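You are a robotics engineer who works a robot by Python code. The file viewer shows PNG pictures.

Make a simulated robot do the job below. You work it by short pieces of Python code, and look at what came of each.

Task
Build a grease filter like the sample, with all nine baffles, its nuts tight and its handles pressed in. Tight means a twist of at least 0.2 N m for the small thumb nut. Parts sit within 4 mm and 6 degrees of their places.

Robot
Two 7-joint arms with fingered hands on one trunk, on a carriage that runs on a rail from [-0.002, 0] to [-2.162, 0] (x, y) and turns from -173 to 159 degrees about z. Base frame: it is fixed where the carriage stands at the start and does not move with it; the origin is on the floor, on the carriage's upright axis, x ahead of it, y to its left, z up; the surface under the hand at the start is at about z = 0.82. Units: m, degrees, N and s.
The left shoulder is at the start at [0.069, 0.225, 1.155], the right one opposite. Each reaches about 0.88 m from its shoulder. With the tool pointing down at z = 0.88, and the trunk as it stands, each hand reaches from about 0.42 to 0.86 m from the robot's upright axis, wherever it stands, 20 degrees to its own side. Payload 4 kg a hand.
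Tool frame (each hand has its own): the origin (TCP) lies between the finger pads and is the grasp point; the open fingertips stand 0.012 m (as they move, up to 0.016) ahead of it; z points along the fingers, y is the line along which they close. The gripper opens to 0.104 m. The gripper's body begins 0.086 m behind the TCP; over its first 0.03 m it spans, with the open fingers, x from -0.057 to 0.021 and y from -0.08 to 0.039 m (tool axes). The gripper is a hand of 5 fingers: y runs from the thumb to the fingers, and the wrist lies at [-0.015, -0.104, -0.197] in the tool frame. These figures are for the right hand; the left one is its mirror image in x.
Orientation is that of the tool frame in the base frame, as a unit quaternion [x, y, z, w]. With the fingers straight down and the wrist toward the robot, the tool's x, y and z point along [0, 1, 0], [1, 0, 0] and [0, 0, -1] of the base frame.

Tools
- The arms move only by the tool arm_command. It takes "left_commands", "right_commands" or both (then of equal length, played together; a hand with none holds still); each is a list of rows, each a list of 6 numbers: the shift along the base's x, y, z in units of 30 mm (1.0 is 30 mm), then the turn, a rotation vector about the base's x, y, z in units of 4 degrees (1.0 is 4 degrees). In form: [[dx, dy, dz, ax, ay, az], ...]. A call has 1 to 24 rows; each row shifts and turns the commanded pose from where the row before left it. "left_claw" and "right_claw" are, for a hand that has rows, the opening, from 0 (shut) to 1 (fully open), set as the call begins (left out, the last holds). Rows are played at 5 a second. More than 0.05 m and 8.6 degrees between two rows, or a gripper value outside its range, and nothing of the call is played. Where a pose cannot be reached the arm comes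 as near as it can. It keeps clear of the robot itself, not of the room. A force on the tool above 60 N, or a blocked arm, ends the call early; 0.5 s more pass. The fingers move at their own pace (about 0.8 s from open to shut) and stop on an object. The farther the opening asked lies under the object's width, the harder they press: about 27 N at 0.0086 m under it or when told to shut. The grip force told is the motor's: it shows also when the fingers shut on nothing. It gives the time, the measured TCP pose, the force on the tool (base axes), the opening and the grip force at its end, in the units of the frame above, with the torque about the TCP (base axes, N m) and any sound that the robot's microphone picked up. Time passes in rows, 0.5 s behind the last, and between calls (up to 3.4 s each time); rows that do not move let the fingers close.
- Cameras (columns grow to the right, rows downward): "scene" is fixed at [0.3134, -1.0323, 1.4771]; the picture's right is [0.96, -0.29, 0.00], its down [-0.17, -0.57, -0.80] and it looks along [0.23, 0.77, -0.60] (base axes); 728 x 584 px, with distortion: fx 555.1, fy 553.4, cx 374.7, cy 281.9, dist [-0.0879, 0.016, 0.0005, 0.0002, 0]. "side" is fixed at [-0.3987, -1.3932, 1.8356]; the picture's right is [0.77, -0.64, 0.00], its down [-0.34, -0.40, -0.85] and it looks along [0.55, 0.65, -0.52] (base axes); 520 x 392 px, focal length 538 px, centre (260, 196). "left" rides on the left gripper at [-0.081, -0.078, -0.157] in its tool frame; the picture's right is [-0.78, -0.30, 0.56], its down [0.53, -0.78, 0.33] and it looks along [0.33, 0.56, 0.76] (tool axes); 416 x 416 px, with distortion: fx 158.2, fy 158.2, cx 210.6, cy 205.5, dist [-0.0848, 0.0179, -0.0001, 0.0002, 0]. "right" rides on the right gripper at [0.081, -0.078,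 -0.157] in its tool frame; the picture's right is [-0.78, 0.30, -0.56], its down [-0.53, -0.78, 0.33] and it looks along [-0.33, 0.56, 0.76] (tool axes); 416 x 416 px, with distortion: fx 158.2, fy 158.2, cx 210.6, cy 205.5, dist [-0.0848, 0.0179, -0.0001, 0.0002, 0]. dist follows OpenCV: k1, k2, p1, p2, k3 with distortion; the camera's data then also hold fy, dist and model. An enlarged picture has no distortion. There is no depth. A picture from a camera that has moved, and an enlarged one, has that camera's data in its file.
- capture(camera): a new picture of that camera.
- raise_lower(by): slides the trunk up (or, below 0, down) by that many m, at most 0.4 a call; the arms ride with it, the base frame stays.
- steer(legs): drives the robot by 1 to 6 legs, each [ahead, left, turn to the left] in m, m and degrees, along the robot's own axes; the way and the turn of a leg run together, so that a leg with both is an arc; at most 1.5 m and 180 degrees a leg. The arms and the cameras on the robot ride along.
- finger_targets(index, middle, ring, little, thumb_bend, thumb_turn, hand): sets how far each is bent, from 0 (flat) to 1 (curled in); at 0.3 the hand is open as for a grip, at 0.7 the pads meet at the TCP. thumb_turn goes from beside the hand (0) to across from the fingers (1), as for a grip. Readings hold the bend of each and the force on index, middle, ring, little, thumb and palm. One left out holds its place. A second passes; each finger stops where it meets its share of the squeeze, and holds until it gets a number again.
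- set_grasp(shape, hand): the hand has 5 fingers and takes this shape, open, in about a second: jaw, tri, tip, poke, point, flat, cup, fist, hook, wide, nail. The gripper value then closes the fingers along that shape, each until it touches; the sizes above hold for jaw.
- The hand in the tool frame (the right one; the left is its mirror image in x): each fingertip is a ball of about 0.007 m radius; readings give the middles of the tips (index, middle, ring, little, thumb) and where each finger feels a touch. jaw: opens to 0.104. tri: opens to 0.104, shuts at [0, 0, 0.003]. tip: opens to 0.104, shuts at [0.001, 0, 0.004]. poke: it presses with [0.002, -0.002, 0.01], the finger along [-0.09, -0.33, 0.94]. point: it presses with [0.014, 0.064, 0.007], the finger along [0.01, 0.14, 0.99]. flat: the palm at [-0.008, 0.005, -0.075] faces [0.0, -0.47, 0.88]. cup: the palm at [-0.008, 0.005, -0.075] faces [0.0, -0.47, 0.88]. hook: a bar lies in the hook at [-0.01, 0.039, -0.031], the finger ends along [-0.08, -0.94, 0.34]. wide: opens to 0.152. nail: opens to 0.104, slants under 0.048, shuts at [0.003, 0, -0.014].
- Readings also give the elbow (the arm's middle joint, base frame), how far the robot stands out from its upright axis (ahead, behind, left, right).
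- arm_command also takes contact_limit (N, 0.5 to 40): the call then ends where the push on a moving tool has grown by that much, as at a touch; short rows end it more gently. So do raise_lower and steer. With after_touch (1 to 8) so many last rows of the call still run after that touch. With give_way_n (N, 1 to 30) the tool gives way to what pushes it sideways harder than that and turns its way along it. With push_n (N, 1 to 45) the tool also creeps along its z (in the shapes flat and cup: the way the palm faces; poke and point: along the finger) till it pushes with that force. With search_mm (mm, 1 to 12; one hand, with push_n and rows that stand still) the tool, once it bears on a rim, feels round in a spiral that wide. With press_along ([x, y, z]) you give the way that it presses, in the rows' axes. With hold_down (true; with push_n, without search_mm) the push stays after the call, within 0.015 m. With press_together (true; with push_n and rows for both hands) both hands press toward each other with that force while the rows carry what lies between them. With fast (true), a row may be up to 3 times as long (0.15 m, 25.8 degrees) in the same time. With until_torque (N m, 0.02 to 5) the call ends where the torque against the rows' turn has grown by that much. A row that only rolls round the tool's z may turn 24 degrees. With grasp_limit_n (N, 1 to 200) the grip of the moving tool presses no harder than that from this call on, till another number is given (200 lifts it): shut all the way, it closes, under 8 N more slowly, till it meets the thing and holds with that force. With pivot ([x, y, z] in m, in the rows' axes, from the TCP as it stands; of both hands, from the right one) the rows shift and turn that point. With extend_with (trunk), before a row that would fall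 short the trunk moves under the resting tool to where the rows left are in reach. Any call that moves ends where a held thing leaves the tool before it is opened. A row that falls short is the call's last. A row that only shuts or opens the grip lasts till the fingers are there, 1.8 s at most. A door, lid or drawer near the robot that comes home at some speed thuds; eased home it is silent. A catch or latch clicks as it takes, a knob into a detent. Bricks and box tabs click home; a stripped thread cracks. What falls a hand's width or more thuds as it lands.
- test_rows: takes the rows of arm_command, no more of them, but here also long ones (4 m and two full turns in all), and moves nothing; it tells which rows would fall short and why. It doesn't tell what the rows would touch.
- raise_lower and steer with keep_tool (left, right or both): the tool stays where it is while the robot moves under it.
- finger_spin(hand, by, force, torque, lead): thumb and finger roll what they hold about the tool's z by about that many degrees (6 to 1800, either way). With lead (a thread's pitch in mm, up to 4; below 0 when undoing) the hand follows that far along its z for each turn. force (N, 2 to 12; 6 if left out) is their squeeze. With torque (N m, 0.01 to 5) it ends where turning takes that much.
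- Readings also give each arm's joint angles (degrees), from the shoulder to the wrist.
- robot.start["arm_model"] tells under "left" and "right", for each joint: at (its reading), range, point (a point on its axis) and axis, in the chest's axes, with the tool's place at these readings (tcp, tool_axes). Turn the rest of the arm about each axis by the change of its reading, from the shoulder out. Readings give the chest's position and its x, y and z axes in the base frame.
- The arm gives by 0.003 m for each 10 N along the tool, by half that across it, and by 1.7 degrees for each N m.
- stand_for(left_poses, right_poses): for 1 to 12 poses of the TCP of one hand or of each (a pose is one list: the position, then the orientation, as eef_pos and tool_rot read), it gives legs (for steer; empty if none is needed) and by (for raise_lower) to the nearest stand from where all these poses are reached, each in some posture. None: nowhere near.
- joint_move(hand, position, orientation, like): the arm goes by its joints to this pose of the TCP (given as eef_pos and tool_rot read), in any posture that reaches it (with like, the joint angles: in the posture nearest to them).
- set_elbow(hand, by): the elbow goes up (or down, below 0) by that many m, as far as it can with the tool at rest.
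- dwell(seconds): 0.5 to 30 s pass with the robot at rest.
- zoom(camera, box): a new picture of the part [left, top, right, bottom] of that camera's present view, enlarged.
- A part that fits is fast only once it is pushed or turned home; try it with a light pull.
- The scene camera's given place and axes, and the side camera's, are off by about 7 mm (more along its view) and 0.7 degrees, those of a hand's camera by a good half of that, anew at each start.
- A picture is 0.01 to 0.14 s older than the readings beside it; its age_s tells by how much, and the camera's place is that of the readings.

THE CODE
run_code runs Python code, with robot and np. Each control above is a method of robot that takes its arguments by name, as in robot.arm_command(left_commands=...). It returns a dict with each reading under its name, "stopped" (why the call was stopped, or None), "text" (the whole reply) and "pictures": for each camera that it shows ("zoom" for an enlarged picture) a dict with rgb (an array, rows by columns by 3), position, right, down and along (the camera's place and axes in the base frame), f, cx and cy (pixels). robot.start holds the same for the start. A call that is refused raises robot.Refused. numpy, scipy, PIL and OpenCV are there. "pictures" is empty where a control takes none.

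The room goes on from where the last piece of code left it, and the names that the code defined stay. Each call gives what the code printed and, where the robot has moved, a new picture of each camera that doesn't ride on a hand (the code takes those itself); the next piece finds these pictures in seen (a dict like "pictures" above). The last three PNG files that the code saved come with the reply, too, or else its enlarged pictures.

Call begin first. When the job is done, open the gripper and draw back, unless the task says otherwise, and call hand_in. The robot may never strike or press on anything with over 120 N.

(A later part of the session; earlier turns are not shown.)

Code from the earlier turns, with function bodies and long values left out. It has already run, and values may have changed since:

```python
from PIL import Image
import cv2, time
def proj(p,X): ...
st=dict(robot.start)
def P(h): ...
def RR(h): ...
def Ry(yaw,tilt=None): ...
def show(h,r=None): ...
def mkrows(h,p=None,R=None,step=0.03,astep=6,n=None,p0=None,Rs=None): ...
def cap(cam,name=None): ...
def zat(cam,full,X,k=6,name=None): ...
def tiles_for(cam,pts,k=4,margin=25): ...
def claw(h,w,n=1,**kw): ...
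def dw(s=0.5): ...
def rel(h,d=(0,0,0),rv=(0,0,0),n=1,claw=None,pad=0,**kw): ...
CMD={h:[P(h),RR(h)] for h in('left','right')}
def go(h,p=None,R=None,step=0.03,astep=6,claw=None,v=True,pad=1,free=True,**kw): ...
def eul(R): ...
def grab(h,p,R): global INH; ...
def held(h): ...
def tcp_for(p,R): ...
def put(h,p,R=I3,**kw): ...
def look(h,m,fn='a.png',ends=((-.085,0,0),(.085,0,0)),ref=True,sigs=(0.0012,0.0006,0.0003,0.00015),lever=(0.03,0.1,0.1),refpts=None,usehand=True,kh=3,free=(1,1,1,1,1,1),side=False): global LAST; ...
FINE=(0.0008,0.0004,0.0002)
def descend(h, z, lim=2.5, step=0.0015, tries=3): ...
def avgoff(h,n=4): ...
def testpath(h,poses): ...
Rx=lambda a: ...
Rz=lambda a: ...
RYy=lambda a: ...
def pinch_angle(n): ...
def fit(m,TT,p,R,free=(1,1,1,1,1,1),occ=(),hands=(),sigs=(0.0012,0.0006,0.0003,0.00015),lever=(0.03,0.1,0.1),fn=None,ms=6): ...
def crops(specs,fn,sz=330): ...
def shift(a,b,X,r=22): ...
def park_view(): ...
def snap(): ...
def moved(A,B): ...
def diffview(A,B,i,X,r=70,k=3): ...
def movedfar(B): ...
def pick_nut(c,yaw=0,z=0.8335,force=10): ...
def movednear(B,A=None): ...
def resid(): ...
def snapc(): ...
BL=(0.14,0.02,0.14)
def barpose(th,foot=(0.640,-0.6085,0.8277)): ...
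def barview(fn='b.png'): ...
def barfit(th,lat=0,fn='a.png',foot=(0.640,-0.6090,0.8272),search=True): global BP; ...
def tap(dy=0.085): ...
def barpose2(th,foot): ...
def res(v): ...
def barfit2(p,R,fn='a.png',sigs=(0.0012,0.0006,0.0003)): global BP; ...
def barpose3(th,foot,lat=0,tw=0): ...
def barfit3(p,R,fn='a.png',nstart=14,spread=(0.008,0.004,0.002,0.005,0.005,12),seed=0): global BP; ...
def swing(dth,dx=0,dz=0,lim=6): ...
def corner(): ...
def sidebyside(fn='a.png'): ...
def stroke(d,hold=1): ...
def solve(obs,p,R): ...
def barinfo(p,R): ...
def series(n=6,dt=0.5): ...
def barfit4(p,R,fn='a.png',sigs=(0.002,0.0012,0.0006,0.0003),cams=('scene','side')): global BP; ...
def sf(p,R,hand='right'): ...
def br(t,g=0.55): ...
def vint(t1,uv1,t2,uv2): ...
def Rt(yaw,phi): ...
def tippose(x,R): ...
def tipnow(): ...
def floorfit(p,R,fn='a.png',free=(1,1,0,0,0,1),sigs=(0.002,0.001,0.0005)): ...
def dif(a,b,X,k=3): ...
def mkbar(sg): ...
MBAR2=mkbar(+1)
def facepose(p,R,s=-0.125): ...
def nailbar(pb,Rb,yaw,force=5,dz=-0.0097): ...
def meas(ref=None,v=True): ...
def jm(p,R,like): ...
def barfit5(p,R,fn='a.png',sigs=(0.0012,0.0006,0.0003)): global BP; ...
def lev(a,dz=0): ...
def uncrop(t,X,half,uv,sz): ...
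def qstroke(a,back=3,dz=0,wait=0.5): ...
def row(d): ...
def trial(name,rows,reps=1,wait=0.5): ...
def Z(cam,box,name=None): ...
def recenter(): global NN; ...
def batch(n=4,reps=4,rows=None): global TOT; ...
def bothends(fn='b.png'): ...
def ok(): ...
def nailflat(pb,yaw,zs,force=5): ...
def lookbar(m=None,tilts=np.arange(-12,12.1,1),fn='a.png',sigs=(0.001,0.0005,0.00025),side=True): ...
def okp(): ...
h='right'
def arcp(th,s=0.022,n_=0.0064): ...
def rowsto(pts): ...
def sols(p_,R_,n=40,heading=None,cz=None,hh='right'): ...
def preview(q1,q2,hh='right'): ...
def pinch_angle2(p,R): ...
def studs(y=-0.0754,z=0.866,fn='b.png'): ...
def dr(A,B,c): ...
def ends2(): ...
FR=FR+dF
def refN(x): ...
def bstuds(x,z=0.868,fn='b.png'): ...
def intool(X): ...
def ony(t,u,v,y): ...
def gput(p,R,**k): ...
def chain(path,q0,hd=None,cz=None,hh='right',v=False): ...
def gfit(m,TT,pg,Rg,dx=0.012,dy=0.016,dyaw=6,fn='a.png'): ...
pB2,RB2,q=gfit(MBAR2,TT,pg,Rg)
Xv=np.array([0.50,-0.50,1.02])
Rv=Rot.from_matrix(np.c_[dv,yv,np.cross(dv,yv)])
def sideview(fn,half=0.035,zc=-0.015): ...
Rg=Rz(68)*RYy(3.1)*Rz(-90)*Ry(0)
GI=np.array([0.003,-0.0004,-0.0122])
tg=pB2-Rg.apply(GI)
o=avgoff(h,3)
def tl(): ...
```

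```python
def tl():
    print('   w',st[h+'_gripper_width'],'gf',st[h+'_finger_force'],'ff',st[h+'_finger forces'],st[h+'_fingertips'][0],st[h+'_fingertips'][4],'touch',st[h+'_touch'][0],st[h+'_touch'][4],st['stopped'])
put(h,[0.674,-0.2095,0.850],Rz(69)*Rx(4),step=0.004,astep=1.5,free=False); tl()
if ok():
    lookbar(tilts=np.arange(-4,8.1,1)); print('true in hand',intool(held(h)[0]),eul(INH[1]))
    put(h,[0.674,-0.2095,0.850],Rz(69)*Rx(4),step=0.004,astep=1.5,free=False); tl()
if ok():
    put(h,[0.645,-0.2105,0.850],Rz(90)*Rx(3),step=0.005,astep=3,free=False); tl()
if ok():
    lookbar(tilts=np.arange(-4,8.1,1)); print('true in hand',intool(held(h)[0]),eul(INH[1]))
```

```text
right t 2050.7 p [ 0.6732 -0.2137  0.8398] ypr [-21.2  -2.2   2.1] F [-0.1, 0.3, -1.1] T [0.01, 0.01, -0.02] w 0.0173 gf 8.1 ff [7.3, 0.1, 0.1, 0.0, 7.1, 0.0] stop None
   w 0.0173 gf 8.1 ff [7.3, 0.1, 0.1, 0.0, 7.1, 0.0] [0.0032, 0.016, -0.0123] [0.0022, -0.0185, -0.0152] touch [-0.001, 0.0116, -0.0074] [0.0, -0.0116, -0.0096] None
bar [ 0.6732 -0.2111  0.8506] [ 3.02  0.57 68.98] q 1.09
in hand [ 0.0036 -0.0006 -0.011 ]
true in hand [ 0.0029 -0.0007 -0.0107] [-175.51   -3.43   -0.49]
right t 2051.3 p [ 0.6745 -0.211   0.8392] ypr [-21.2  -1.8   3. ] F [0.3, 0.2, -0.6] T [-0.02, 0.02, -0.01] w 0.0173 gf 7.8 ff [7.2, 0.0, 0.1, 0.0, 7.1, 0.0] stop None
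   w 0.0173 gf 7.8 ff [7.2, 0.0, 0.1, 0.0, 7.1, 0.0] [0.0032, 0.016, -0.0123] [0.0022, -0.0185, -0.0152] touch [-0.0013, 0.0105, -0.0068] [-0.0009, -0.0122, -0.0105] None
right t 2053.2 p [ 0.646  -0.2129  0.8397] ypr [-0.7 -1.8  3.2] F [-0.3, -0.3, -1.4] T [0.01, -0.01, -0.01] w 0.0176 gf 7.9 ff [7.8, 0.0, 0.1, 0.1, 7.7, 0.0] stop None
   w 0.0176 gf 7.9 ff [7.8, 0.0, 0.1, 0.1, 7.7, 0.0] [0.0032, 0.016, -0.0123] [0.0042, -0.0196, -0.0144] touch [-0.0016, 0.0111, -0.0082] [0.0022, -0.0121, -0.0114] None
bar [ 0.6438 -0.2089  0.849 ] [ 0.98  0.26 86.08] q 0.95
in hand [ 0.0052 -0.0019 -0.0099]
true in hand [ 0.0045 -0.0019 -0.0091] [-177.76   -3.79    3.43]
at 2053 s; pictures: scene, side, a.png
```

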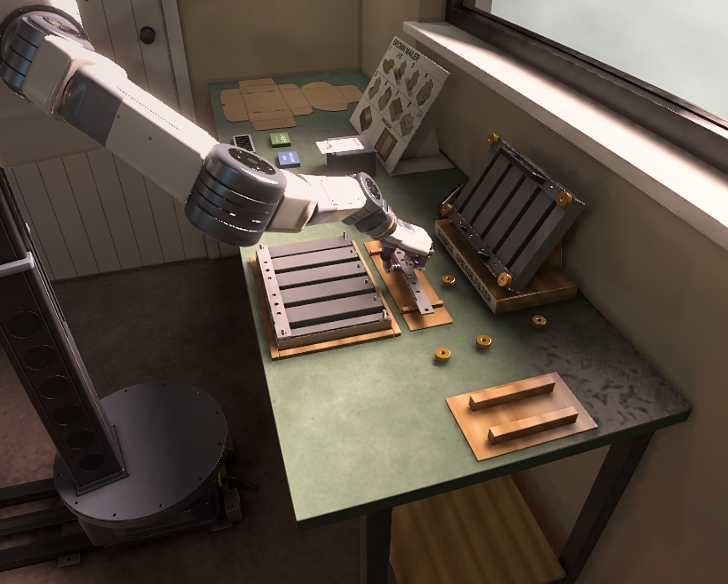

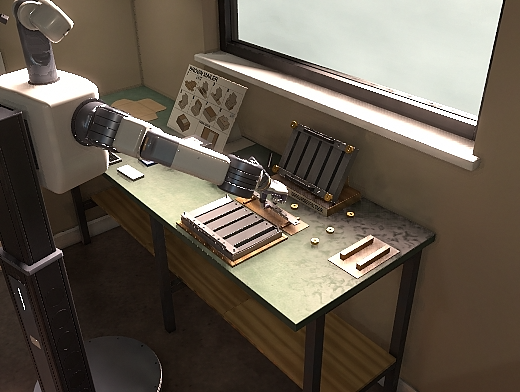

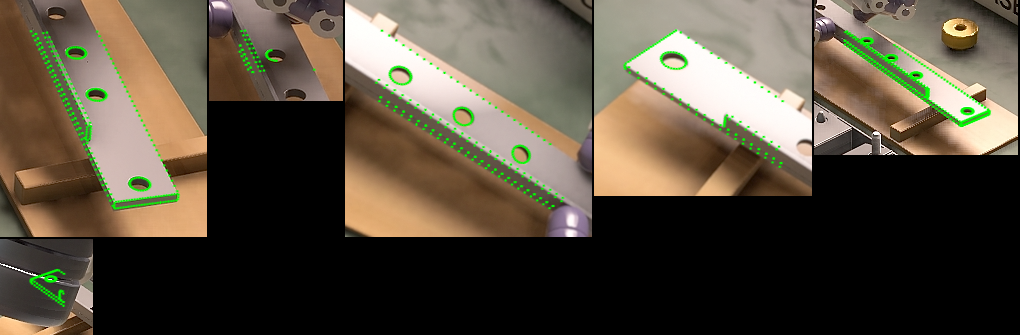

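```python
p_,R_=held(h)
put(h,[p_[0],p_[1],0.8385],Rz(eul(R_)[2]),step=0.003,astep=1,free=False); tl()
claw(h,0.032,4); 
go(h,CMD[h][0]+[0,0,0.03],step=0.006,free=False,v=False)
pg=np.array([p_[0],p_[1],0.838]); Rg=Rz(eul(R_)[2])
go(h,[pg[0],pg[1]-0.03,0.90],Ry(eul(R_)[2]-90))
EE=[pg+Rg.apply([s,0,0]) for s in (-.12,-.05,.05,.12)]
TT=tiles_for('scene',EE,k=5,margin=60)+tiles_for(h,EE,k=3,margin=45)
pB2,RB2,q=fit(MBAR2,TT,pg,Rg,free=(1,1,0,0,0,1),hands=[h],lever=BL,sigs=(0.002,0.001,0.0005,0.00025),fn='b.png'); print(pB2,eul(RB2),q)
def regrip(pb,Rb,depth=-0.0142,force=6,xo=0.0025):
    Rg=Rb*Rz(-90)*Ry(0); tg=pb-Rg.apply([xo,-0.0006,depth])
    go(h,tg+[0,0,0.03],Rg,step=0.01,v=False); o=avgoff(h,3); print(o)
    r=go(h,tg-o,step=0.002,contact_limit=2.5,free=False); print(P(h)-tg)
    claw(h,0.0,5,grasp_limit_n=force); show(h); tl(); grab(h,pb,Rb)
    go(h,CMD[h][0]+[0,0,0.012],step=0.004,free=False); tl(); dw(1.5); tl()
    if ok(): lookbar(tilts=np.arange(-6,6.1,1),side=False); print('true in hand',intool(held(h)[0]),eul(INH[1]))
regrip(pB2,RB2)
```

```text
right t 2054.3 p [ 0.6446 -0.2123  0.828 ] ypr [-0.5 -2.2  3.6] F [1.0, 0.0, -0.2] T [0.02, -0.01, -0.02] w 0.0177 gf 7.9 ff [8.6, 0.0, 0.0, 0.1, 8.6, 0.1] stop None
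   w 0.0177 gf 7.9 ff [8.6, 0.0, 0.0, 0.1, 8.6, 0.1] [0.0032, 0.016, -0.0123] [0.0027, -0.0189, -0.0143] touch [-0.001, 0.0113, -0.0081] [0.002, -0.013, -0.0111] None
right t 2058.3 p [ 0.6429 -0.2378  0.9013] ypr [-3.9 -0.2  0.2] F [-0.4, -1.0, -0.3] T [0.0, 0.01, 0.02] w 0.0322 gf 0.0 ff [0.0, 0.1, 0.0, 0.0, 0.0, 0.0] stop None
[ 0.6433 -0.2101  0.838 ] [ 0.    0.   85.31] 0.8558645784557767
[[ 0.0005 -0.0011 -0.0009]
 [ 0.0007 -0.0009 -0.0007]
 [ 0.0011 -0.0008  0.0001]]
[ 0.0008 -0.0009 -0.0005]
right t 2067.0 p [ 0.6441 -0.2123  0.8235] ypr [-4.8  0.1 -0.4] F [-0.5, -0.1, 0.6] T [-0.02, 0.0, 0.01] w 0.0322 gf 0.1 ff [0.0, 0.0, 0.0, 0.1, 0.1, 0.1] stop None
[ 0.0004  0.0003 -0.0003]
right t 2068.8 p [ 0.6446 -0.2125  0.8256] ypr [-4.8  0.1 -0.4] F [-0.8, -0.2, 0.5] T [0.02, -0.02, 0.03] w 0.0184 gf 6.5 ff [6.5, 0.0, 0.1, 0.0, 7.1, 0.0] stop None
   w 0.0184 gf 6.5 ff [6.5, 0.0, 0.1, 0.0, 7.1, 0.0] [0.0025, 0.0163, -0.0133] [0.0037, -0.0173, -0.0151] touch [0.0034, 0.0121, -0.013] [0.0045, -0.0122, -0.0149] None
right t 2070.1 p [ 0.644  -0.2122  0.8357] ypr [-4.8  0.1 -0.4] F [-0.4, 0.9, -0.8] T [0.03, 0.02, 0.01] w 0.0173 gf 5.9 ff [7.0, 0.0, 0.1, 0.0, 5.7, 0.0] stop None
   w 0.0173 gf 5.9 ff [7.0, 0.0, 0.1, 0.0, 5.7, 0.0] [0.0025, 0.0163, -0.0133] [0.0032, -0.0174, -0.0149] touch [0.002, 0.0118, -0.0101] [0.0028, -0.0119, -0.0151] None
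   w 0.0173 gf 6.3 ff [6.8, 0.0, 0.1, 0.1, 5.8, 0.1] [0.0025, 0.0163, -0.0133] [0.0032, -0.0174, -0.0149] touch [0.0022, 0.0116, -0.0101] [0.0024, -0.0122, -0.0152] None
bar [ 0.6425 -0.2079  0.8479] [ 4.34  3.9  85.83] q 0.95
in hand [ 0.0037 -0.0007 -0.0117]
true in hand [ 0.0041 -0.0018 -0.0122] [-175.68   -3.75   -0.55]
at 2072 s; pictures: scene, side, b.png, a.png
```

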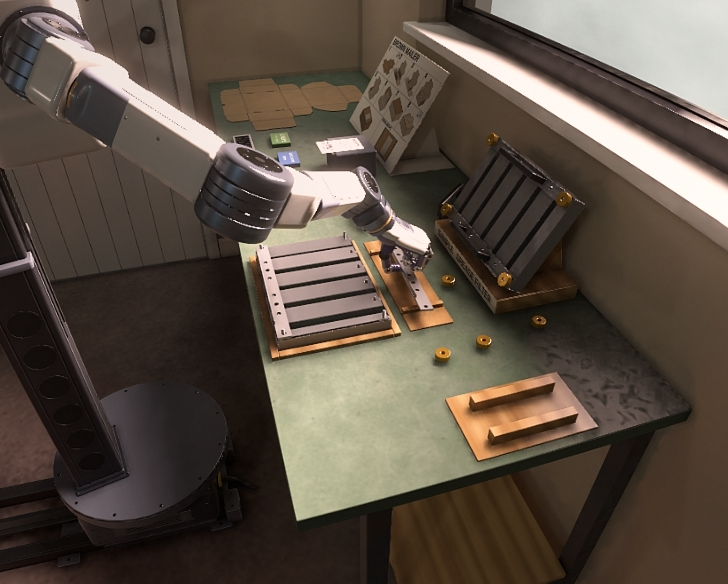

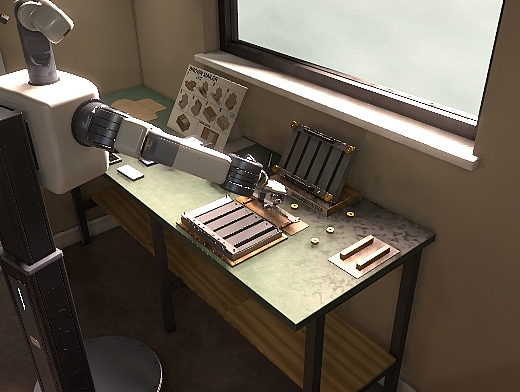

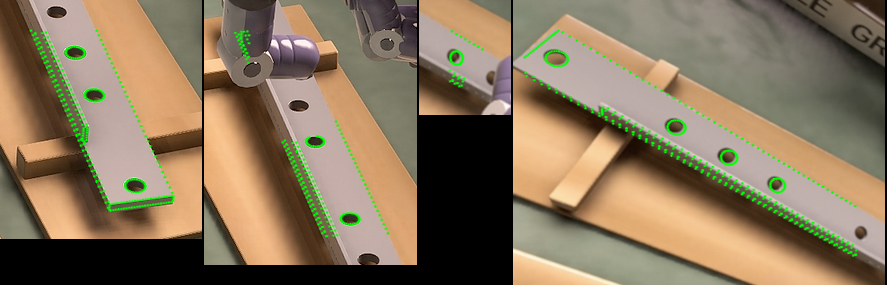

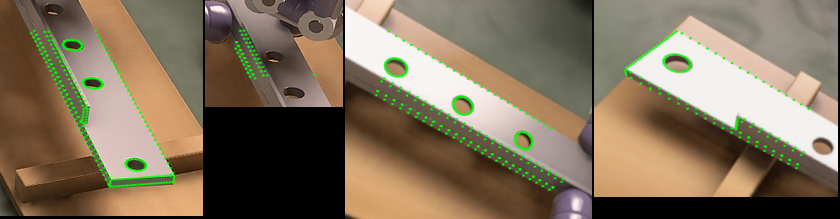

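```python
put(h,[0.643,-0.21,0.865],Rz(86)*Rx(3),step=0.005,astep=1.5,free=False); tl()
for k in range(2):
    if not ok(): break
    rel(h,[0,0,0.01],[0,0,6],n=1); rel(h,[0,0,-0.01],[0,0,-6],n=1,pad=1); tl()
if ok(): lookbar(tilts=np.arange(-6,6.1,1),side=False); print('true in hand',intool(held(h)[0]),eul(INH[1]))
```

```text
right t 2072.8 p [ 0.6427 -0.2148  0.852 ] ypr [-4.8 -1.6  3.7] F [0.5, 0.3, -0.9] T [-0.01, 0.03, 0.02] w 0.0173 gf 5.3 ff [7.1, 0.0, 0.0, 0.0, 6.1, 0.1] stop None
   w 0.0173 gf 5.3 ff [7.1, 0.0, 0.0, 0.0, 6.1, 0.1] [0.0025, 0.0163, -0.0133] [0.0032, -0.0174, -0.0149] touch [0.0016, 0.0124, -0.0098] [0.0032, -0.0119, -0.0149] None
   w 0.0173 gf 5.8 ff [7.2, 0.0, 0.1, 0.0, 6.1, 0.0] [0.0025, 0.0163, -0.0133] [0.0032, -0.0174, -0.0149] touch [0.0026, 0.0126, -0.0106] [0.0024, -0.0122, -0.0147] None
   w 0.0179 gf 6.0 ff [6.5, 0.0, 0.1, 0.0, 5.9, 0.1] [0.0025, 0.0163, -0.0133] [0.0024, -0.0187, -0.0147] touch [0.0021, 0.0129, -0.0102] [0.0033, -0.0121, -0.015] None
bar [ 0.6439 -0.2093  0.8654] [ 4.39  0.58 87.08] q 0.95
in hand [ 0.0044  0.0001 -0.012 ]
true in hand [ 0.0044 -0.0004 -0.0119] [-174.22   -4.31   -1.65]
at 2075 s; pictures: scene, side, a.png
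```

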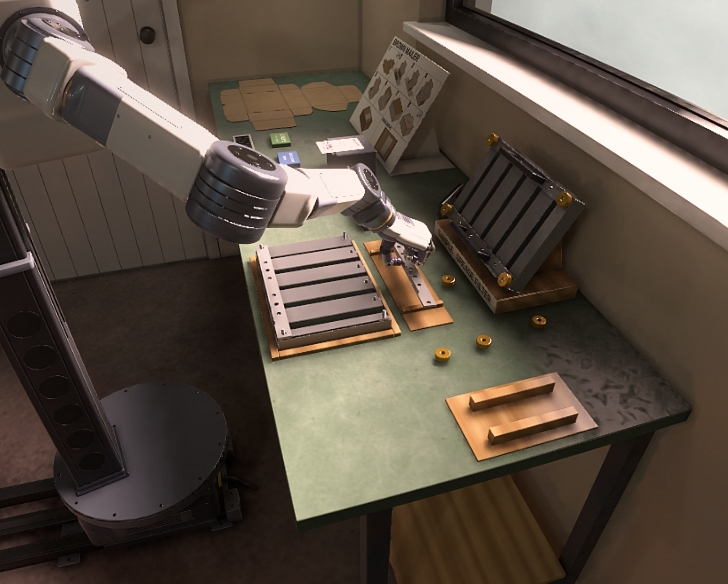

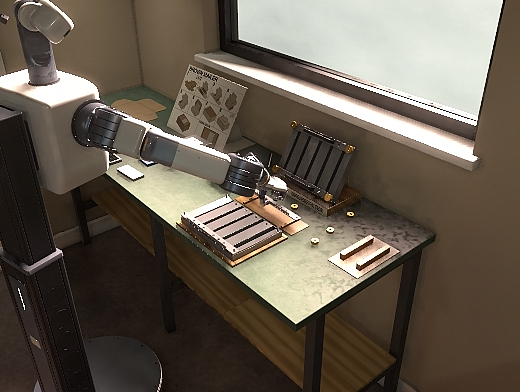

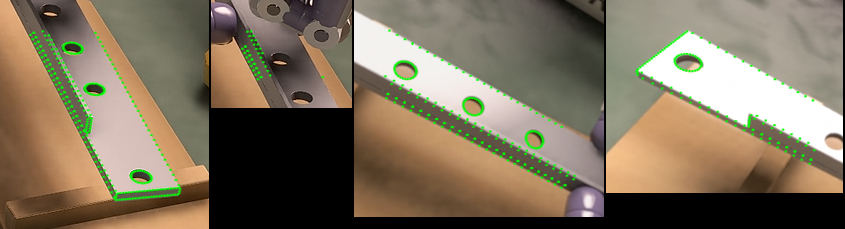

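```python
STEPS=[([0.64,-0.21,0.897],88)]+[([0.535,-0.215,0.897],a) for a in (90,120,150,180,210,240,270)]
poses=[tcp_for(np.array(p_),Rz(a)*Rx(3)) for p_,a in STEPS]+[tcp_for(np.array([0.554,-0.209,0.86]),Rz(270)*Rx(1))]
r=robot.test_rows(right_commands=sum([mkrows(h,b[0],b[1],n=2,p0=a[0],Rs=a[1]) for a,b in zip([CMD[h]]+poses[:-1],poses)],[])); print(r['text'].split('\n')[0])
if r['text'].startswith('every'):
    for p_,R_ in poses[:-1]:
        go(h,p_,R_,step=0.008,astep=3,free=False,v=False); tl(); print('     ',st['right_joint angles'],st['right_elbow'])
        if not ok(): break
    show(h)
    if ok(): lookbar(tilts=np.arange(-6,6.1,1),side=True); print('true in hand',intool(held(h)[0]),eul(INH[1]))
```

```text
every row is in reach
   w 0.0179 gf 6.3 ff [6.7, 0.0, 0.0, 0.0, 5.8, 0.0] [0.0025, 0.0163, -0.0133] [0.0024, -0.0187, -0.0147] touch [0.0013, 0.0119, -0.0103] [0.0028, -0.0115, -0.0135] None
      [56.6, 63.8, -83.1, 99.3, 31.0, -49.0, 77.9] [0.3247, -0.4598, 1.1923]
   w 0.0179 gf 6.0 ff [6.9, 0.1, 0.0, 0.1, 5.8, 0.1] [0.0025, 0.0163, -0.0133] [0.0024, -0.0187, -0.0147] touch [0.0015, 0.0117, -0.011] [0.0032, -0.0118, -0.0138] None
      [48.8, 74.4, -84.5, 118.9, 18.6, -52.6, 89.7] [0.275, -0.4969, 1.2119]
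   w 0.0185 gf 6.4 ff [8.1, 0.0, 0.1, 0.1, 5.8, 0.1] [0.0026, 0.0155, -0.0141] [0.0035, -0.0185, -0.0154] touch [0.002, 0.0106, -0.0107] [0.0022, -0.0132, -0.0155] None
      [55.6, 78.3, -90.2, 111.5, 42.1, -26.0, 46.0] [0.2644, -0.5057, 1.2334]
   w 0.0181 gf 6.0 ff [9.5, 0.1, 0.1, 0.1, 6.7, 0.1] [0.0026, 0.0155, -0.0141] [0.0015, -0.018, -0.0154] touch [0.0024, 0.0122, -0.0101] [0.0033, -0.0117, -0.0133] None
      [64.2, 75.3, -96.6, 99.4, 109.9, -26.6, -40.8] [0.2839, -0.4925, 1.2366]
   w 0.0181 gf 5.9 ff [9.8, 0.1, 0.0, 0.0, 6.8, 0.0] [0.0026, 0.0155, -0.0141] [0.0015, -0.018, -0.0154] touch [0.0019, 0.0112, -0.0105] [0.0028, -0.012, -0.0141] None
      [64.1, 68.2, -91.7, 86.4, 126.8, -51.2, -78.5] [0.3173, -0.4742, 1.2177]
   w 0.0169 gf 5.7 ff [6.0, 0.1, 0.0, 0.0, 6.3, 0.0] [0.0027, 0.0157, -0.0133] [0.0031, -0.0172, -0.0157] touch [-0.0019, 0.0112, -0.0065] [0.0025, -0.0107, -0.0144] None
      [66.4, 58.5, -91.0, 74.9, 125.0, -73.5, -100.4] [0.3559, -0.4356, 1.2099]
   w 0.0176 gf 6.1 ff [4.9, 0.1, 0.0, 0.0, 5.1, 0.0] [0.0027, 0.0157, -0.0133] [0.0029, -0.0186, -0.0161] touch [-0.0014, 0.0114, -0.008] [0.003, -0.0115, -0.0137] None
      [69.2, 49.3, -93.5, 67.4, 118.1, -90.0, -120.7] [0.3926, -0.3915, 1.2022]
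   w 0.0176 gf 6.3 ff [4.9, 0.1, 0.0, 0.0, 5.1, 0.0] [0.0027, 0.0157, -0.0133] [0.0029, -0.0186, -0.0161] touch [-0.0019, 0.0111, -0.008] [0.003, -0.0126, -0.0145] None
      [72.7, 43.5, -98.3, 68.2, 108.0, -99.9, -139.8] [0.4107, -0.3596, 1.2016]
right t 2095.2 p [ 0.5342 -0.2121  0.8856] ypr [178.5   2.8  -4.2] F [0.3, 0.0, -1.1] T [0.0, 0.0, -0.03] w 0.0176 gf 6.3 ff [4.9, 0.1, 0.0, 0.0, 5.1, 0.0] stop None
bar [ 0.5345 -0.2153  0.8961] [ 11.26   1.75 -94.68] q 1.03
in hand [ 0.0047  0.0006 -0.0111]
true in hand [ 0.0039  0.0001 -0.0103] [-166.31   -6.27    2.97]
at 2095 s; pictures: scene, side, a.png
```

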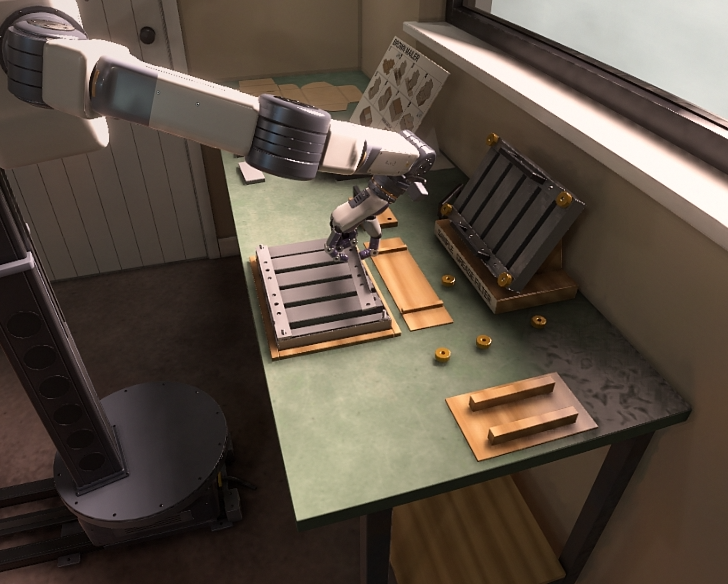

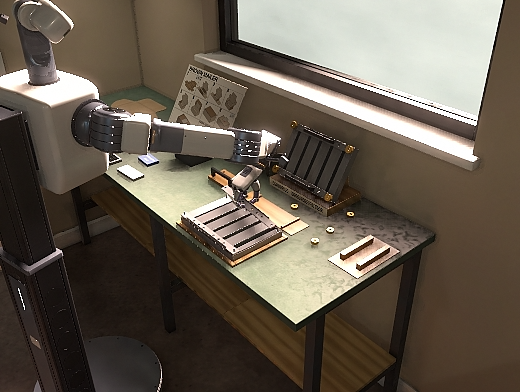

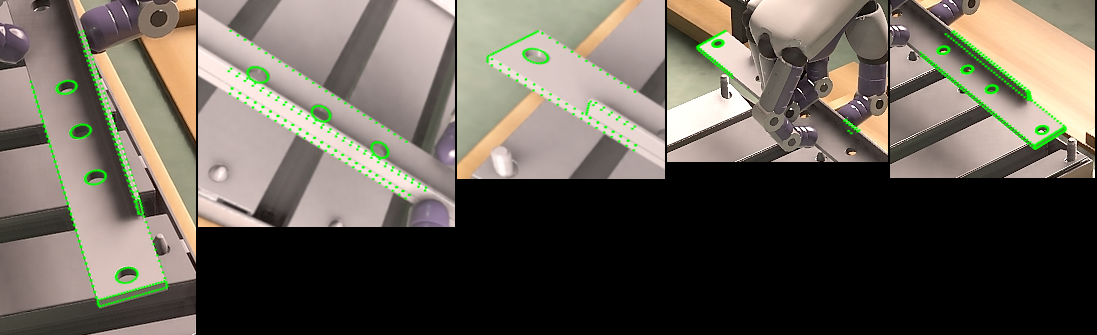

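```python
tF=np.array([FR[0]+0.088,FR[1],0.0]); RBF=Rz(270)*Rx(5)
put(h,tF+[0,0,0.880],RBF,step=0.004,astep=1.2,free=False); tl()
KWF=dict(ends=((-.125,0,0),(-.05,0,0),(.05,0,0),(.125,0,0)),lever=BL,refpts=[np.array([tF[0],FR[1]-d,0.853]) for d in (0.135,0.081,0.027,-0.027)]+[np.array([tF[0]-0.04,FR[1]-0.1,0.853])])
if ok():
    look(h,MBAR2,sigs=(0.0015,0.0008,0.0004,0.0002),side=True,**KWF); print(INH[0],eul(INH[1]))
    bstuds(tF[0])
```

```text
right t 2096.9 p [ 0.5516 -0.2057  0.8687] ypr [-176.2    8.2   -6. ] F [0.6, -0.4, -0.3] T [-0.01, -0.01, -0.01] w 0.0176 gf 6.0 ff [5.0, 0.0, 0.0, 0.0, 5.1, 0.0] stop None
   w 0.0176 gf 6.0 ff [5.0, 0.0, 0.0, 0.0, 5.1, 0.0] [0.0027, 0.0157, -0.0133] [0.0029, -0.0186, -0.0161] touch [-0.0019, 0.0109, -0.0082] [0.0029, -0.012, -0.0148] None
hand cam sees frame off by [ 0.72 -0.65  0.  ] [0.   0.   0.27] 0.87
part [ 0.5541 -0.2084  0.8799] [  4.37   0.2  -90.21] q 1.06 vs guess [-0.1  1.1 -0.1]
[ 0.0036  0.0006 -0.0111] [-166.95   -6.5     3.14]
at 2097 s; pictures: scene, side, a.png, b.png
```

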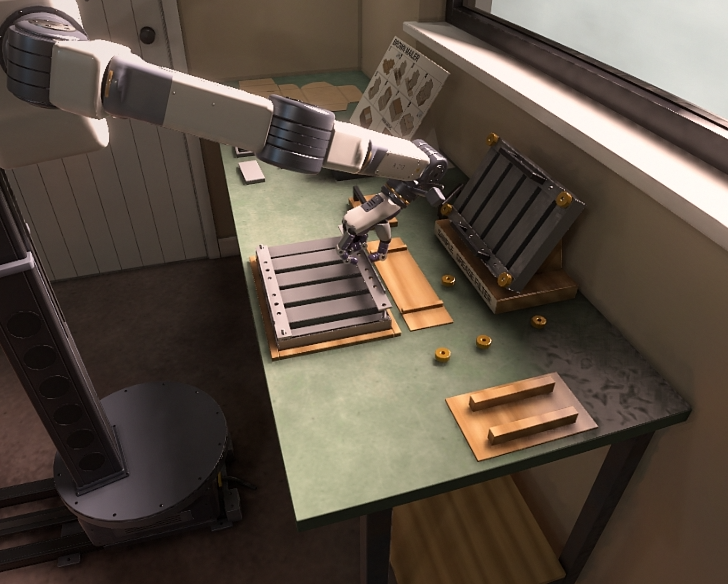

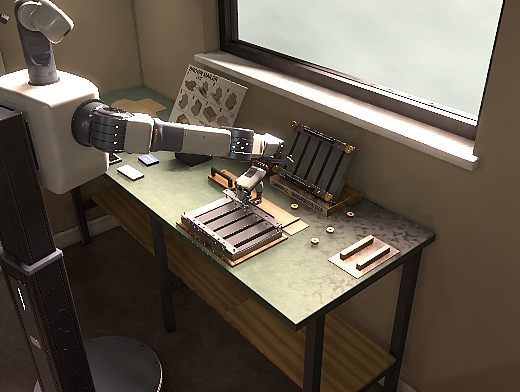

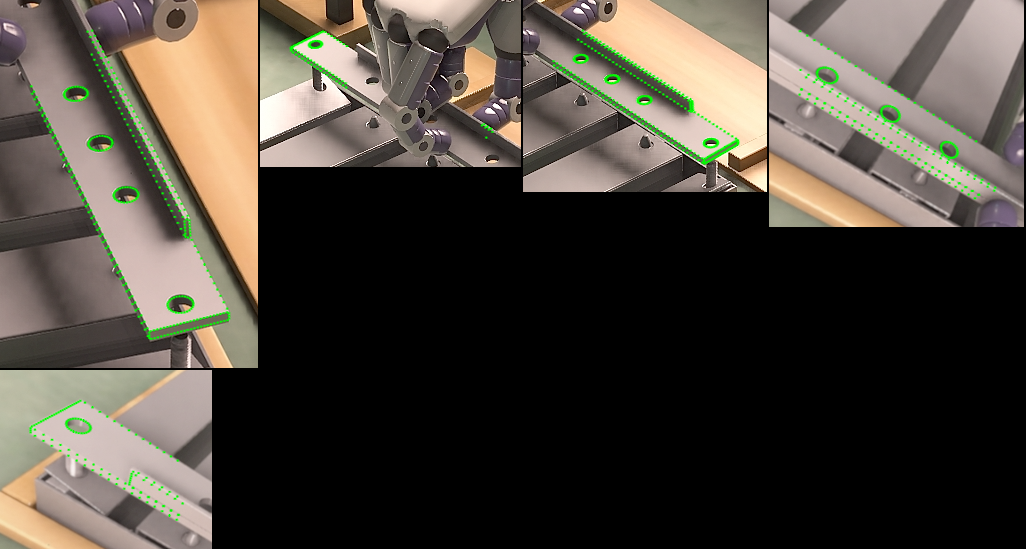

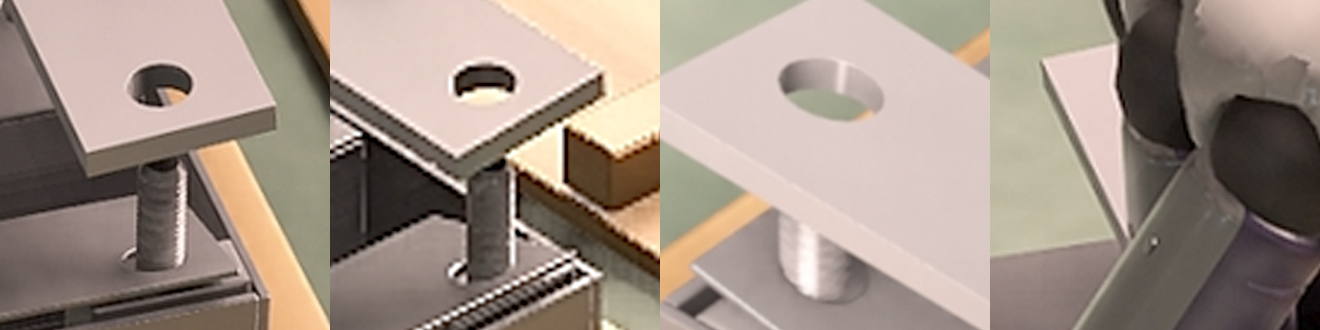

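```python
RBF=Rz(270)*Rx(4.4)
put(h,tF+[0,0,0.8745],RBF,step=0.003,astep=1.2,free=False); tl()
def bstuds2(z=0.868,fn='b.png'): crops([('scene',[tF[0],FR[1]-0.135,z],0.02),('side',[tF[0],FR[1]-0.135,z],0.02),(h,[tF[0],FR[1]-0.135,z],0.02),('side',[tF[0],FR[1]+0.135,z],0.02)],fn)
if ok():
    look(h,MBAR2,sigs=FINE,side=True,**KWF); ends_=[np.round(held(h)[0]+held(h)[1].apply([s*0.135,0,-0.003])-tF+[0,s*0.135,0],4) for s in (-1,1)]; print(ends_)
    bstuds2()
```

```text
right t 2097.8 p [ 0.5524 -0.2086  0.8629] ypr [-175.8    8.4   -6.8] F [0.4, 0.9, -0.2] T [0.01, -0.01, -0.02] w 0.0176 gf 6.2 ff [4.9, 0.1, 0.0, 0.0, 5.2, 0.1] stop None
   w 0.0176 gf 6.2 ff [4.9, 0.1, 0.0, 0.0, 5.2, 0.1] [0.0027, 0.0157, -0.0133] [0.0029, -0.0186, -0.0161] touch [-0.002, 0.0116, -0.0079] [0.0024, -0.0115, -0.0134] None
hand cam sees frame off by [-0.11 -1.49  0.  ] [0.   0.   0.16] 0.86
part [ 0.5544 -0.2101  0.8736] [  4.48  -0.4  -89.79] q 1.08 vs guess [ 0.2 -0.7 -0.9]
[array([-0.0001, -0.0007,  0.8696]), array([ 0.0009, -0.0007,  0.8715])]
at 2098 s; pictures: scene, side, a.png, b.png
```

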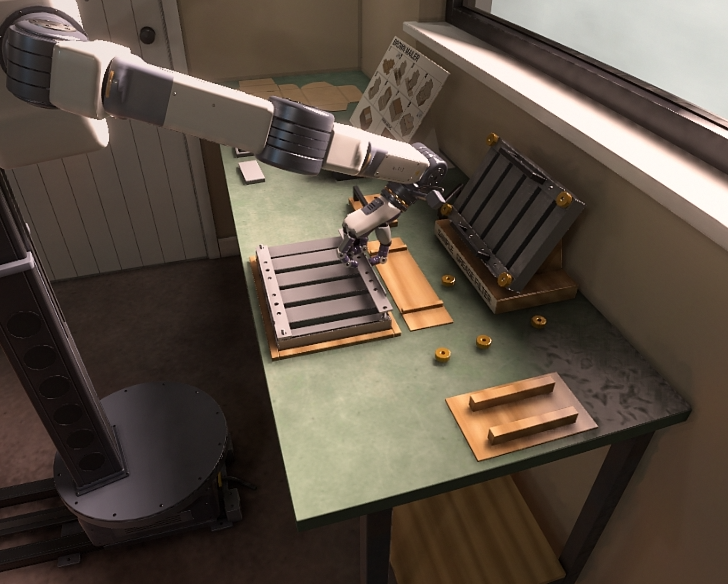

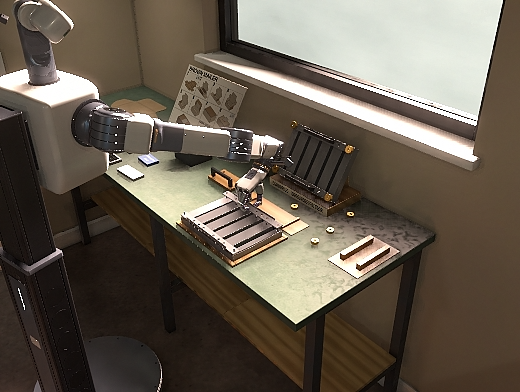

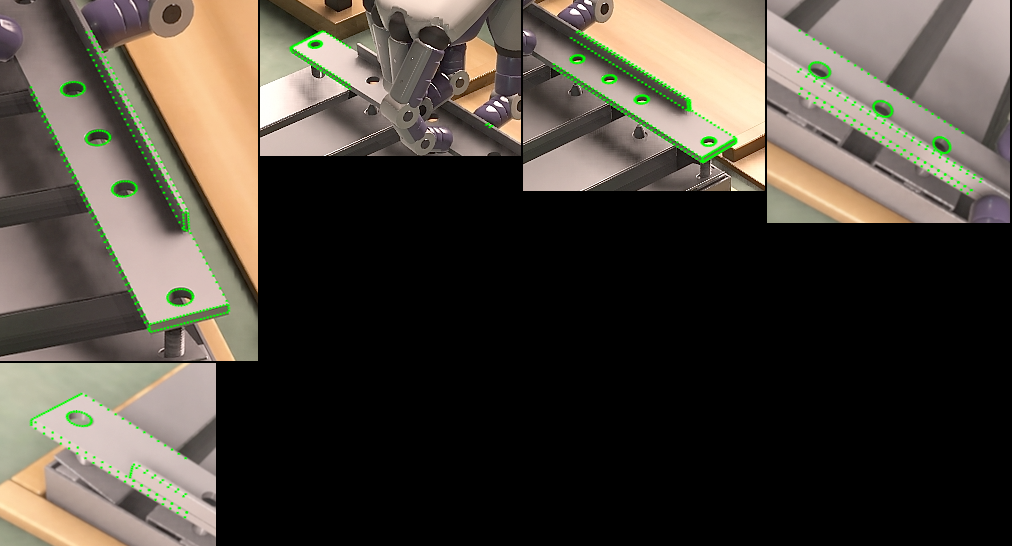

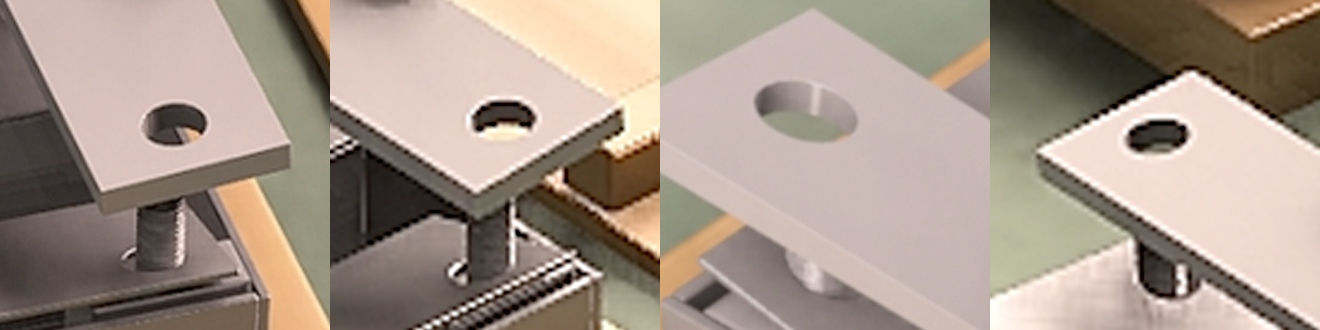

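```python
rel(h,[-0.0002,0.0004,0],[0.3,0,-0.4],n=1,pad=3); tl()
look(h,MBAR2,sigs=FINE,side=True,**KWF); ends_=[np.round(held(h)[0]+held(h)[1].apply([s*0.135,0,-0.003])-tF+[0,s*0.135,0],4) for s in (-1,1)]; print(ends_)
bstuds2()
```

```text
w 0.0176 gf 6.0 ff [5.0, 0.1, 0.0, 0.0, 5.1, 0.1] [0.0027, 0.0157, -0.0133] [0.0029, -0.0186, -0.0161] touch [-0.0025, 0.0113, -0.0081] [0.0029, -0.0119, -0.014] None
hand cam sees frame off by [-0.03 -0.94  0.  ] [0.   0.   0.21] 0.88
part [ 0.5543 -0.2105  0.873 ] [  3.88   0.01 -90.29] q 1.07 vs guess [ 0.1 -0.7 -0.5]
[array([ 0.001 , -0.0011,  0.8701]), array([-0.0004, -0.0011,  0.87  ])]
at 2099 s; pictures: scene, side, a.png, b.png
```

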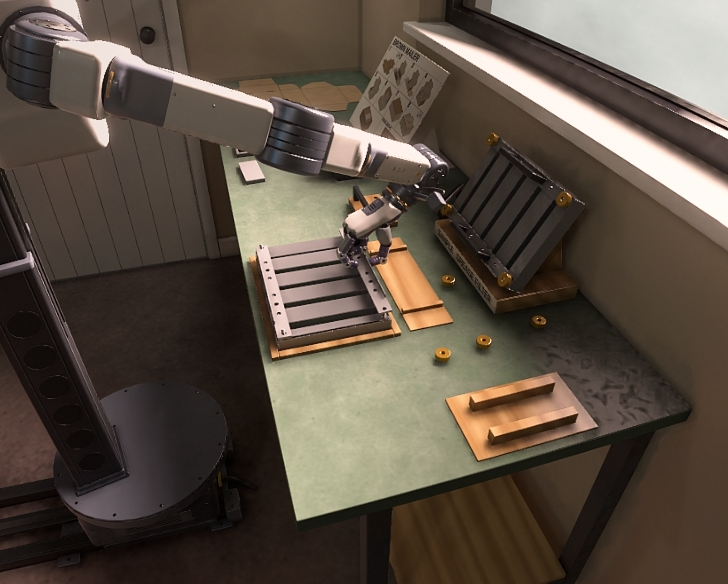

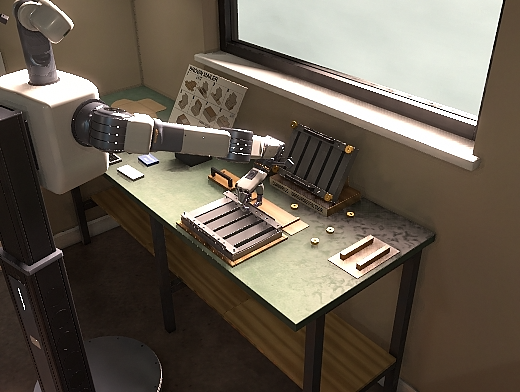

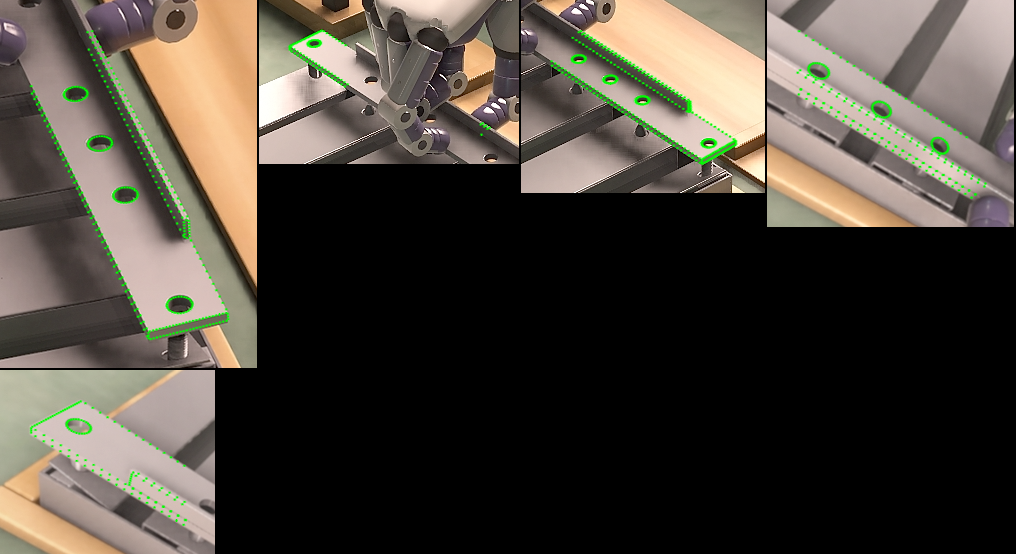

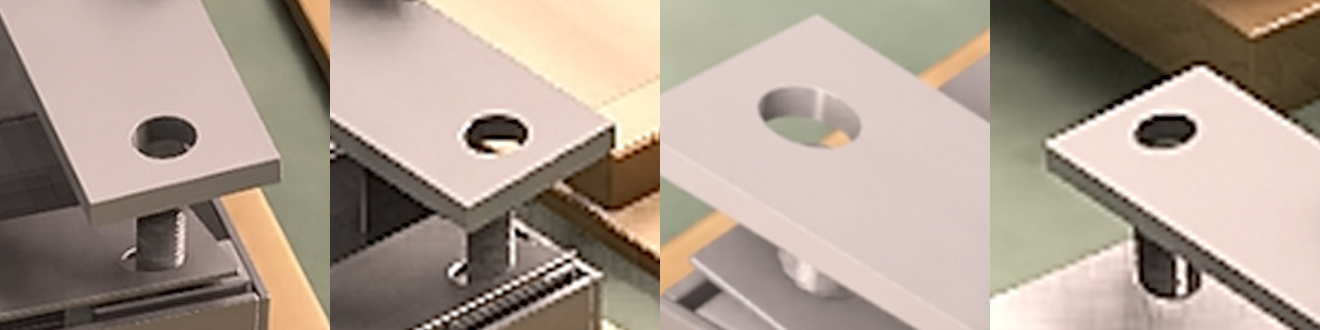

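```python
rel(h,[-0.0001,0.0007,0],n=1,pad=1)
descend(h,0.8675,lim=1.5,tries=2); dw(); tl(); bstuds2()
```

```text
right t 2100.3 p [ 0.5531 -0.206   0.8578] ypr [-176.2    8.7   -6.1] F [0.4, 0.0, -1.4] T [-0.01, 0.02, 0.01] w 0.0176 gf 5.9 ff [4.9, 0.1, 0.0, 0.0, 5.1, 0.0] stop None
   w 0.0176 gf 5.5 ff [4.9, 0.1, 0.1, 0.0, 5.1, 0.1] [0.0027, 0.0157, -0.0133] [0.0029, -0.0186, -0.0161] touch [-0.0024, 0.0109, -0.0081] [0.0031, -0.0122, -0.014] None
at 2101 s; pictures: scene, side, b.png
```

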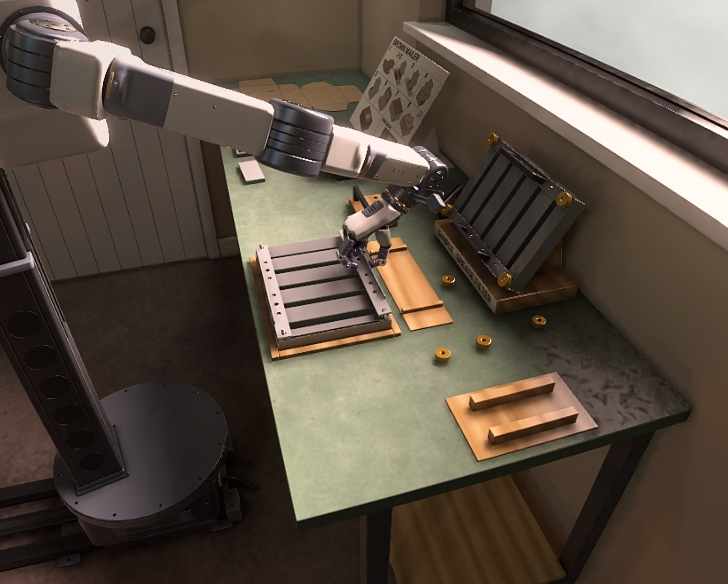

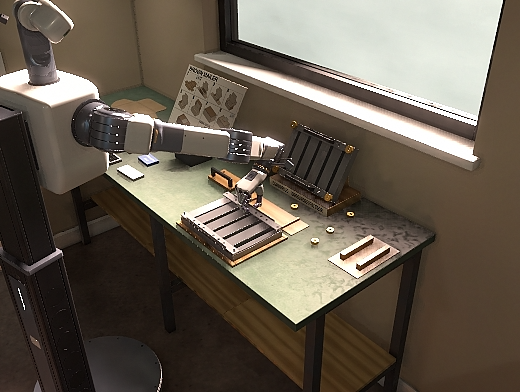

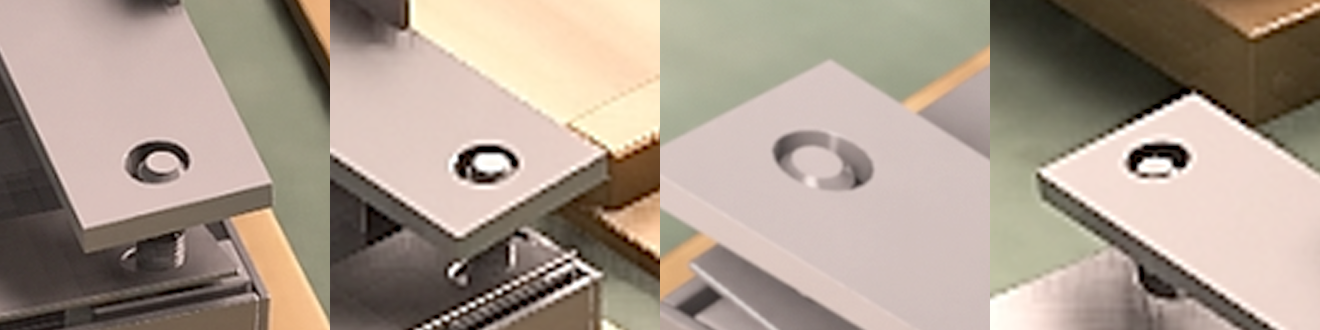

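```python
descend(h,0.8595,lim=1.5,tries=2); dw(); tl(); show(h); bstuds2(z=0.862)
```

```text
right t 2102.3 p [ 0.5531 -0.207   0.8499] ypr [-176.2    8.7   -6.1] F [0.0, -0.1, -1.3] T [0.02, 0.0, 0.02] w 0.0176 gf 6.0 ff [5.0, 0.1, 0.0, 0.0, 5.2, 0.0] stop None
   w 0.0176 gf 5.8 ff [5.0, 0.0, 0.0, 0.1, 5.3, 0.0] [0.0027, 0.0157, -0.0133] [0.0029, -0.0186, -0.0161] touch [-0.002, 0.0106, -0.008] [0.0027, -0.0122, -0.0142] None
right t 2102.8 p [ 0.5531 -0.2069  0.8499] ypr [-176.2    8.7   -6.1] F [0.5, 0.3, -0.2] T [0.0, 0.01, -0.01] w 0.0176 gf 5.8 ff [5.0, 0.0, 0.0, 0.1, 5.3, 0.0] stop None
at 2103 s; pictures: scene, side, b.png
```

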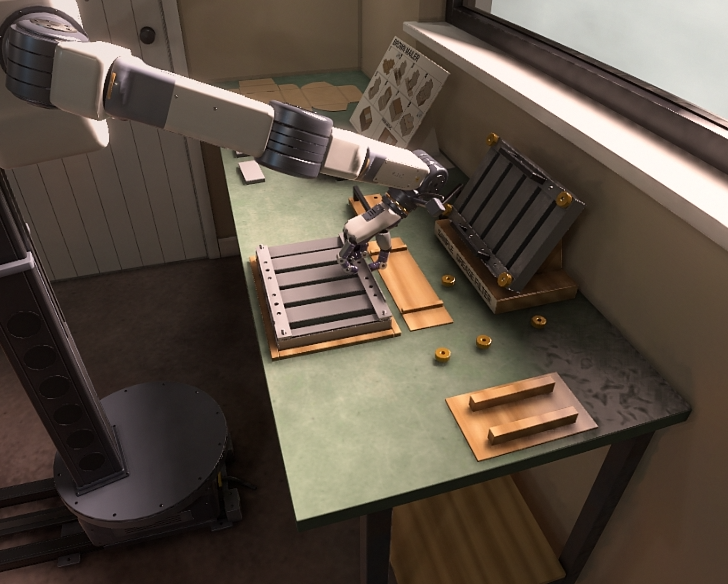

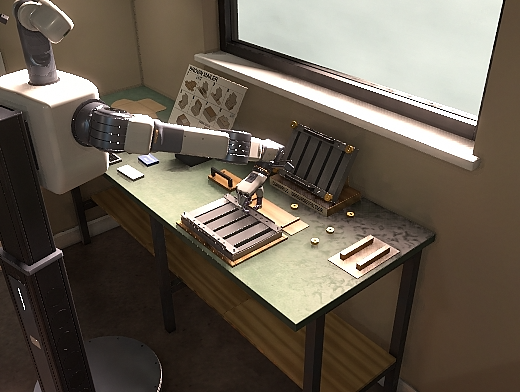

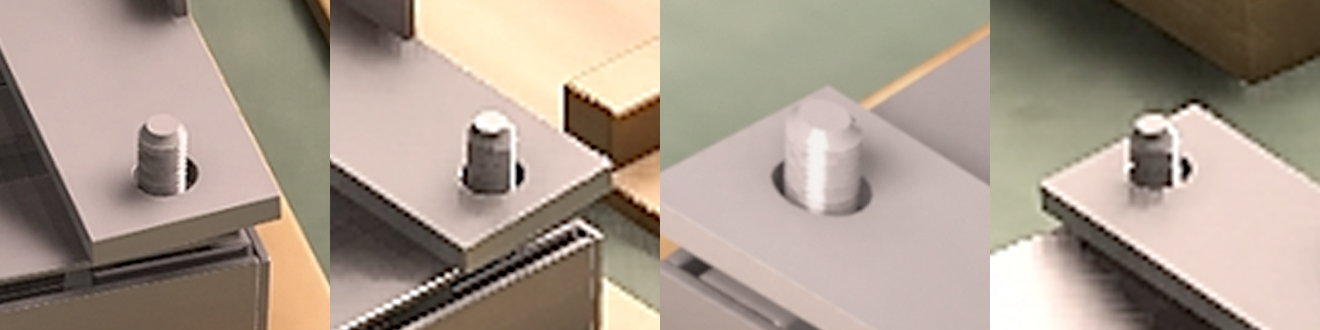

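```python
claw(h,0.032,4); show(h)
r=go(h,CMD[h][0]+[0,0,0.02],step=0.004,contact_limit=3,free=False)
if not r['stopped']:
    go(h,[0.54,-0.21,0.95],Ry(178))
    BK=[([0.53,-0.22,0.96],Ry(90)),([0.56,-0.20,0.97],Ry(0))]
    testpath(h,BK)
    for p_,R_ in BK: go(h,p_,R_,astep=8)
    print(st['right_joint angles'],st['right_elbow'])
go(h,[0.58,-0.05,1.0],Ry(0))
f_=cap('scene'); zat('scene',f_,FR+[0.02,0,0],3.6,'a.png')
crops([(c,[FR[0]+a*0.088,FR[1]-0.135,0.855],0.022) for a in (-1,1) for c in ('scene','side')],'b.png')
crops([(c,[FR[0]+a*0.088,FR[1]+0.135,0.855],0.022) for a in (-1,1) for c in ('scene','side')],'c.png')
```

```text
right t 2104.7 p [ 0.5531 -0.207   0.8502] ypr [-176.2    8.7   -6.1] F [-0.6, -0.9, -0.7] T [0.04, -0.02, 0.05] w 0.0314 gf 0.1 ff [0.1, 0.1, 0.0, 0.0, 0.0, 0.0] stop None
right t 2106.3 p [ 0.5514 -0.2064  0.8698] ypr [-176.2    8.7   -6.1] F [0.9, -0.5, -0.2] T [-0.02, -0.02, -0.03] w 0.0314 gf 0.1 ff [0.0, 0.1, 0.0, 0.1, 0.1, 0.1] stop None
right t 2107.5 p [ 0.5389 -0.2119  0.9498] ypr [177.9  -0.2  -0.2] F [0.1, 0.3, -0.5] T [-0.01, -0.02, 0.01] w 0.0314 gf 0.1 ff [0.0, 0.0, 0.0, 0.0, 0.0, 0.1] stop None
every row is in reach
right t 2110.1 p [ 0.5291 -0.2186  0.9601] ypr [89.7  0.2  0. ] F [0.4, -0.4, -0.7] T [-0.03, 0.0, 0.0] w 0.0314 gf 0.0 ff [0.0, 0.0, 0.0, 0.0, 0.0, 0.0] stop None
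right t 2113.2 p [ 0.5612 -0.1995  0.9695] ypr [ 0.2  0.1 -0.2] F [0.3, 0.6, -0.2] T [-0.01, -0.01, 0.0] w 0.0314 gf 0.2 ff [0.0, 0.0, 0.0, 0.0, 0.1, 0.1] stop None
[71.8, 72.3, -92.1, 121.6, 37.7, -64.2, 77.3] [0.3052, -0.4867, 1.2482]
right t 2114.9 p [ 0.5812 -0.0518  0.9987] ypr [ 0.   0.2 -0.3] F [0.0, 0.0, 0.3] T [0.03, 0.0, 0.0] w 0.0314 gf 0.1 ff [0.0, 0.0, 0.0, 0.0, 0.1, 0.0] stop None
at 2115 s; pictures: scene, side, a.png, b.png, c.png
```

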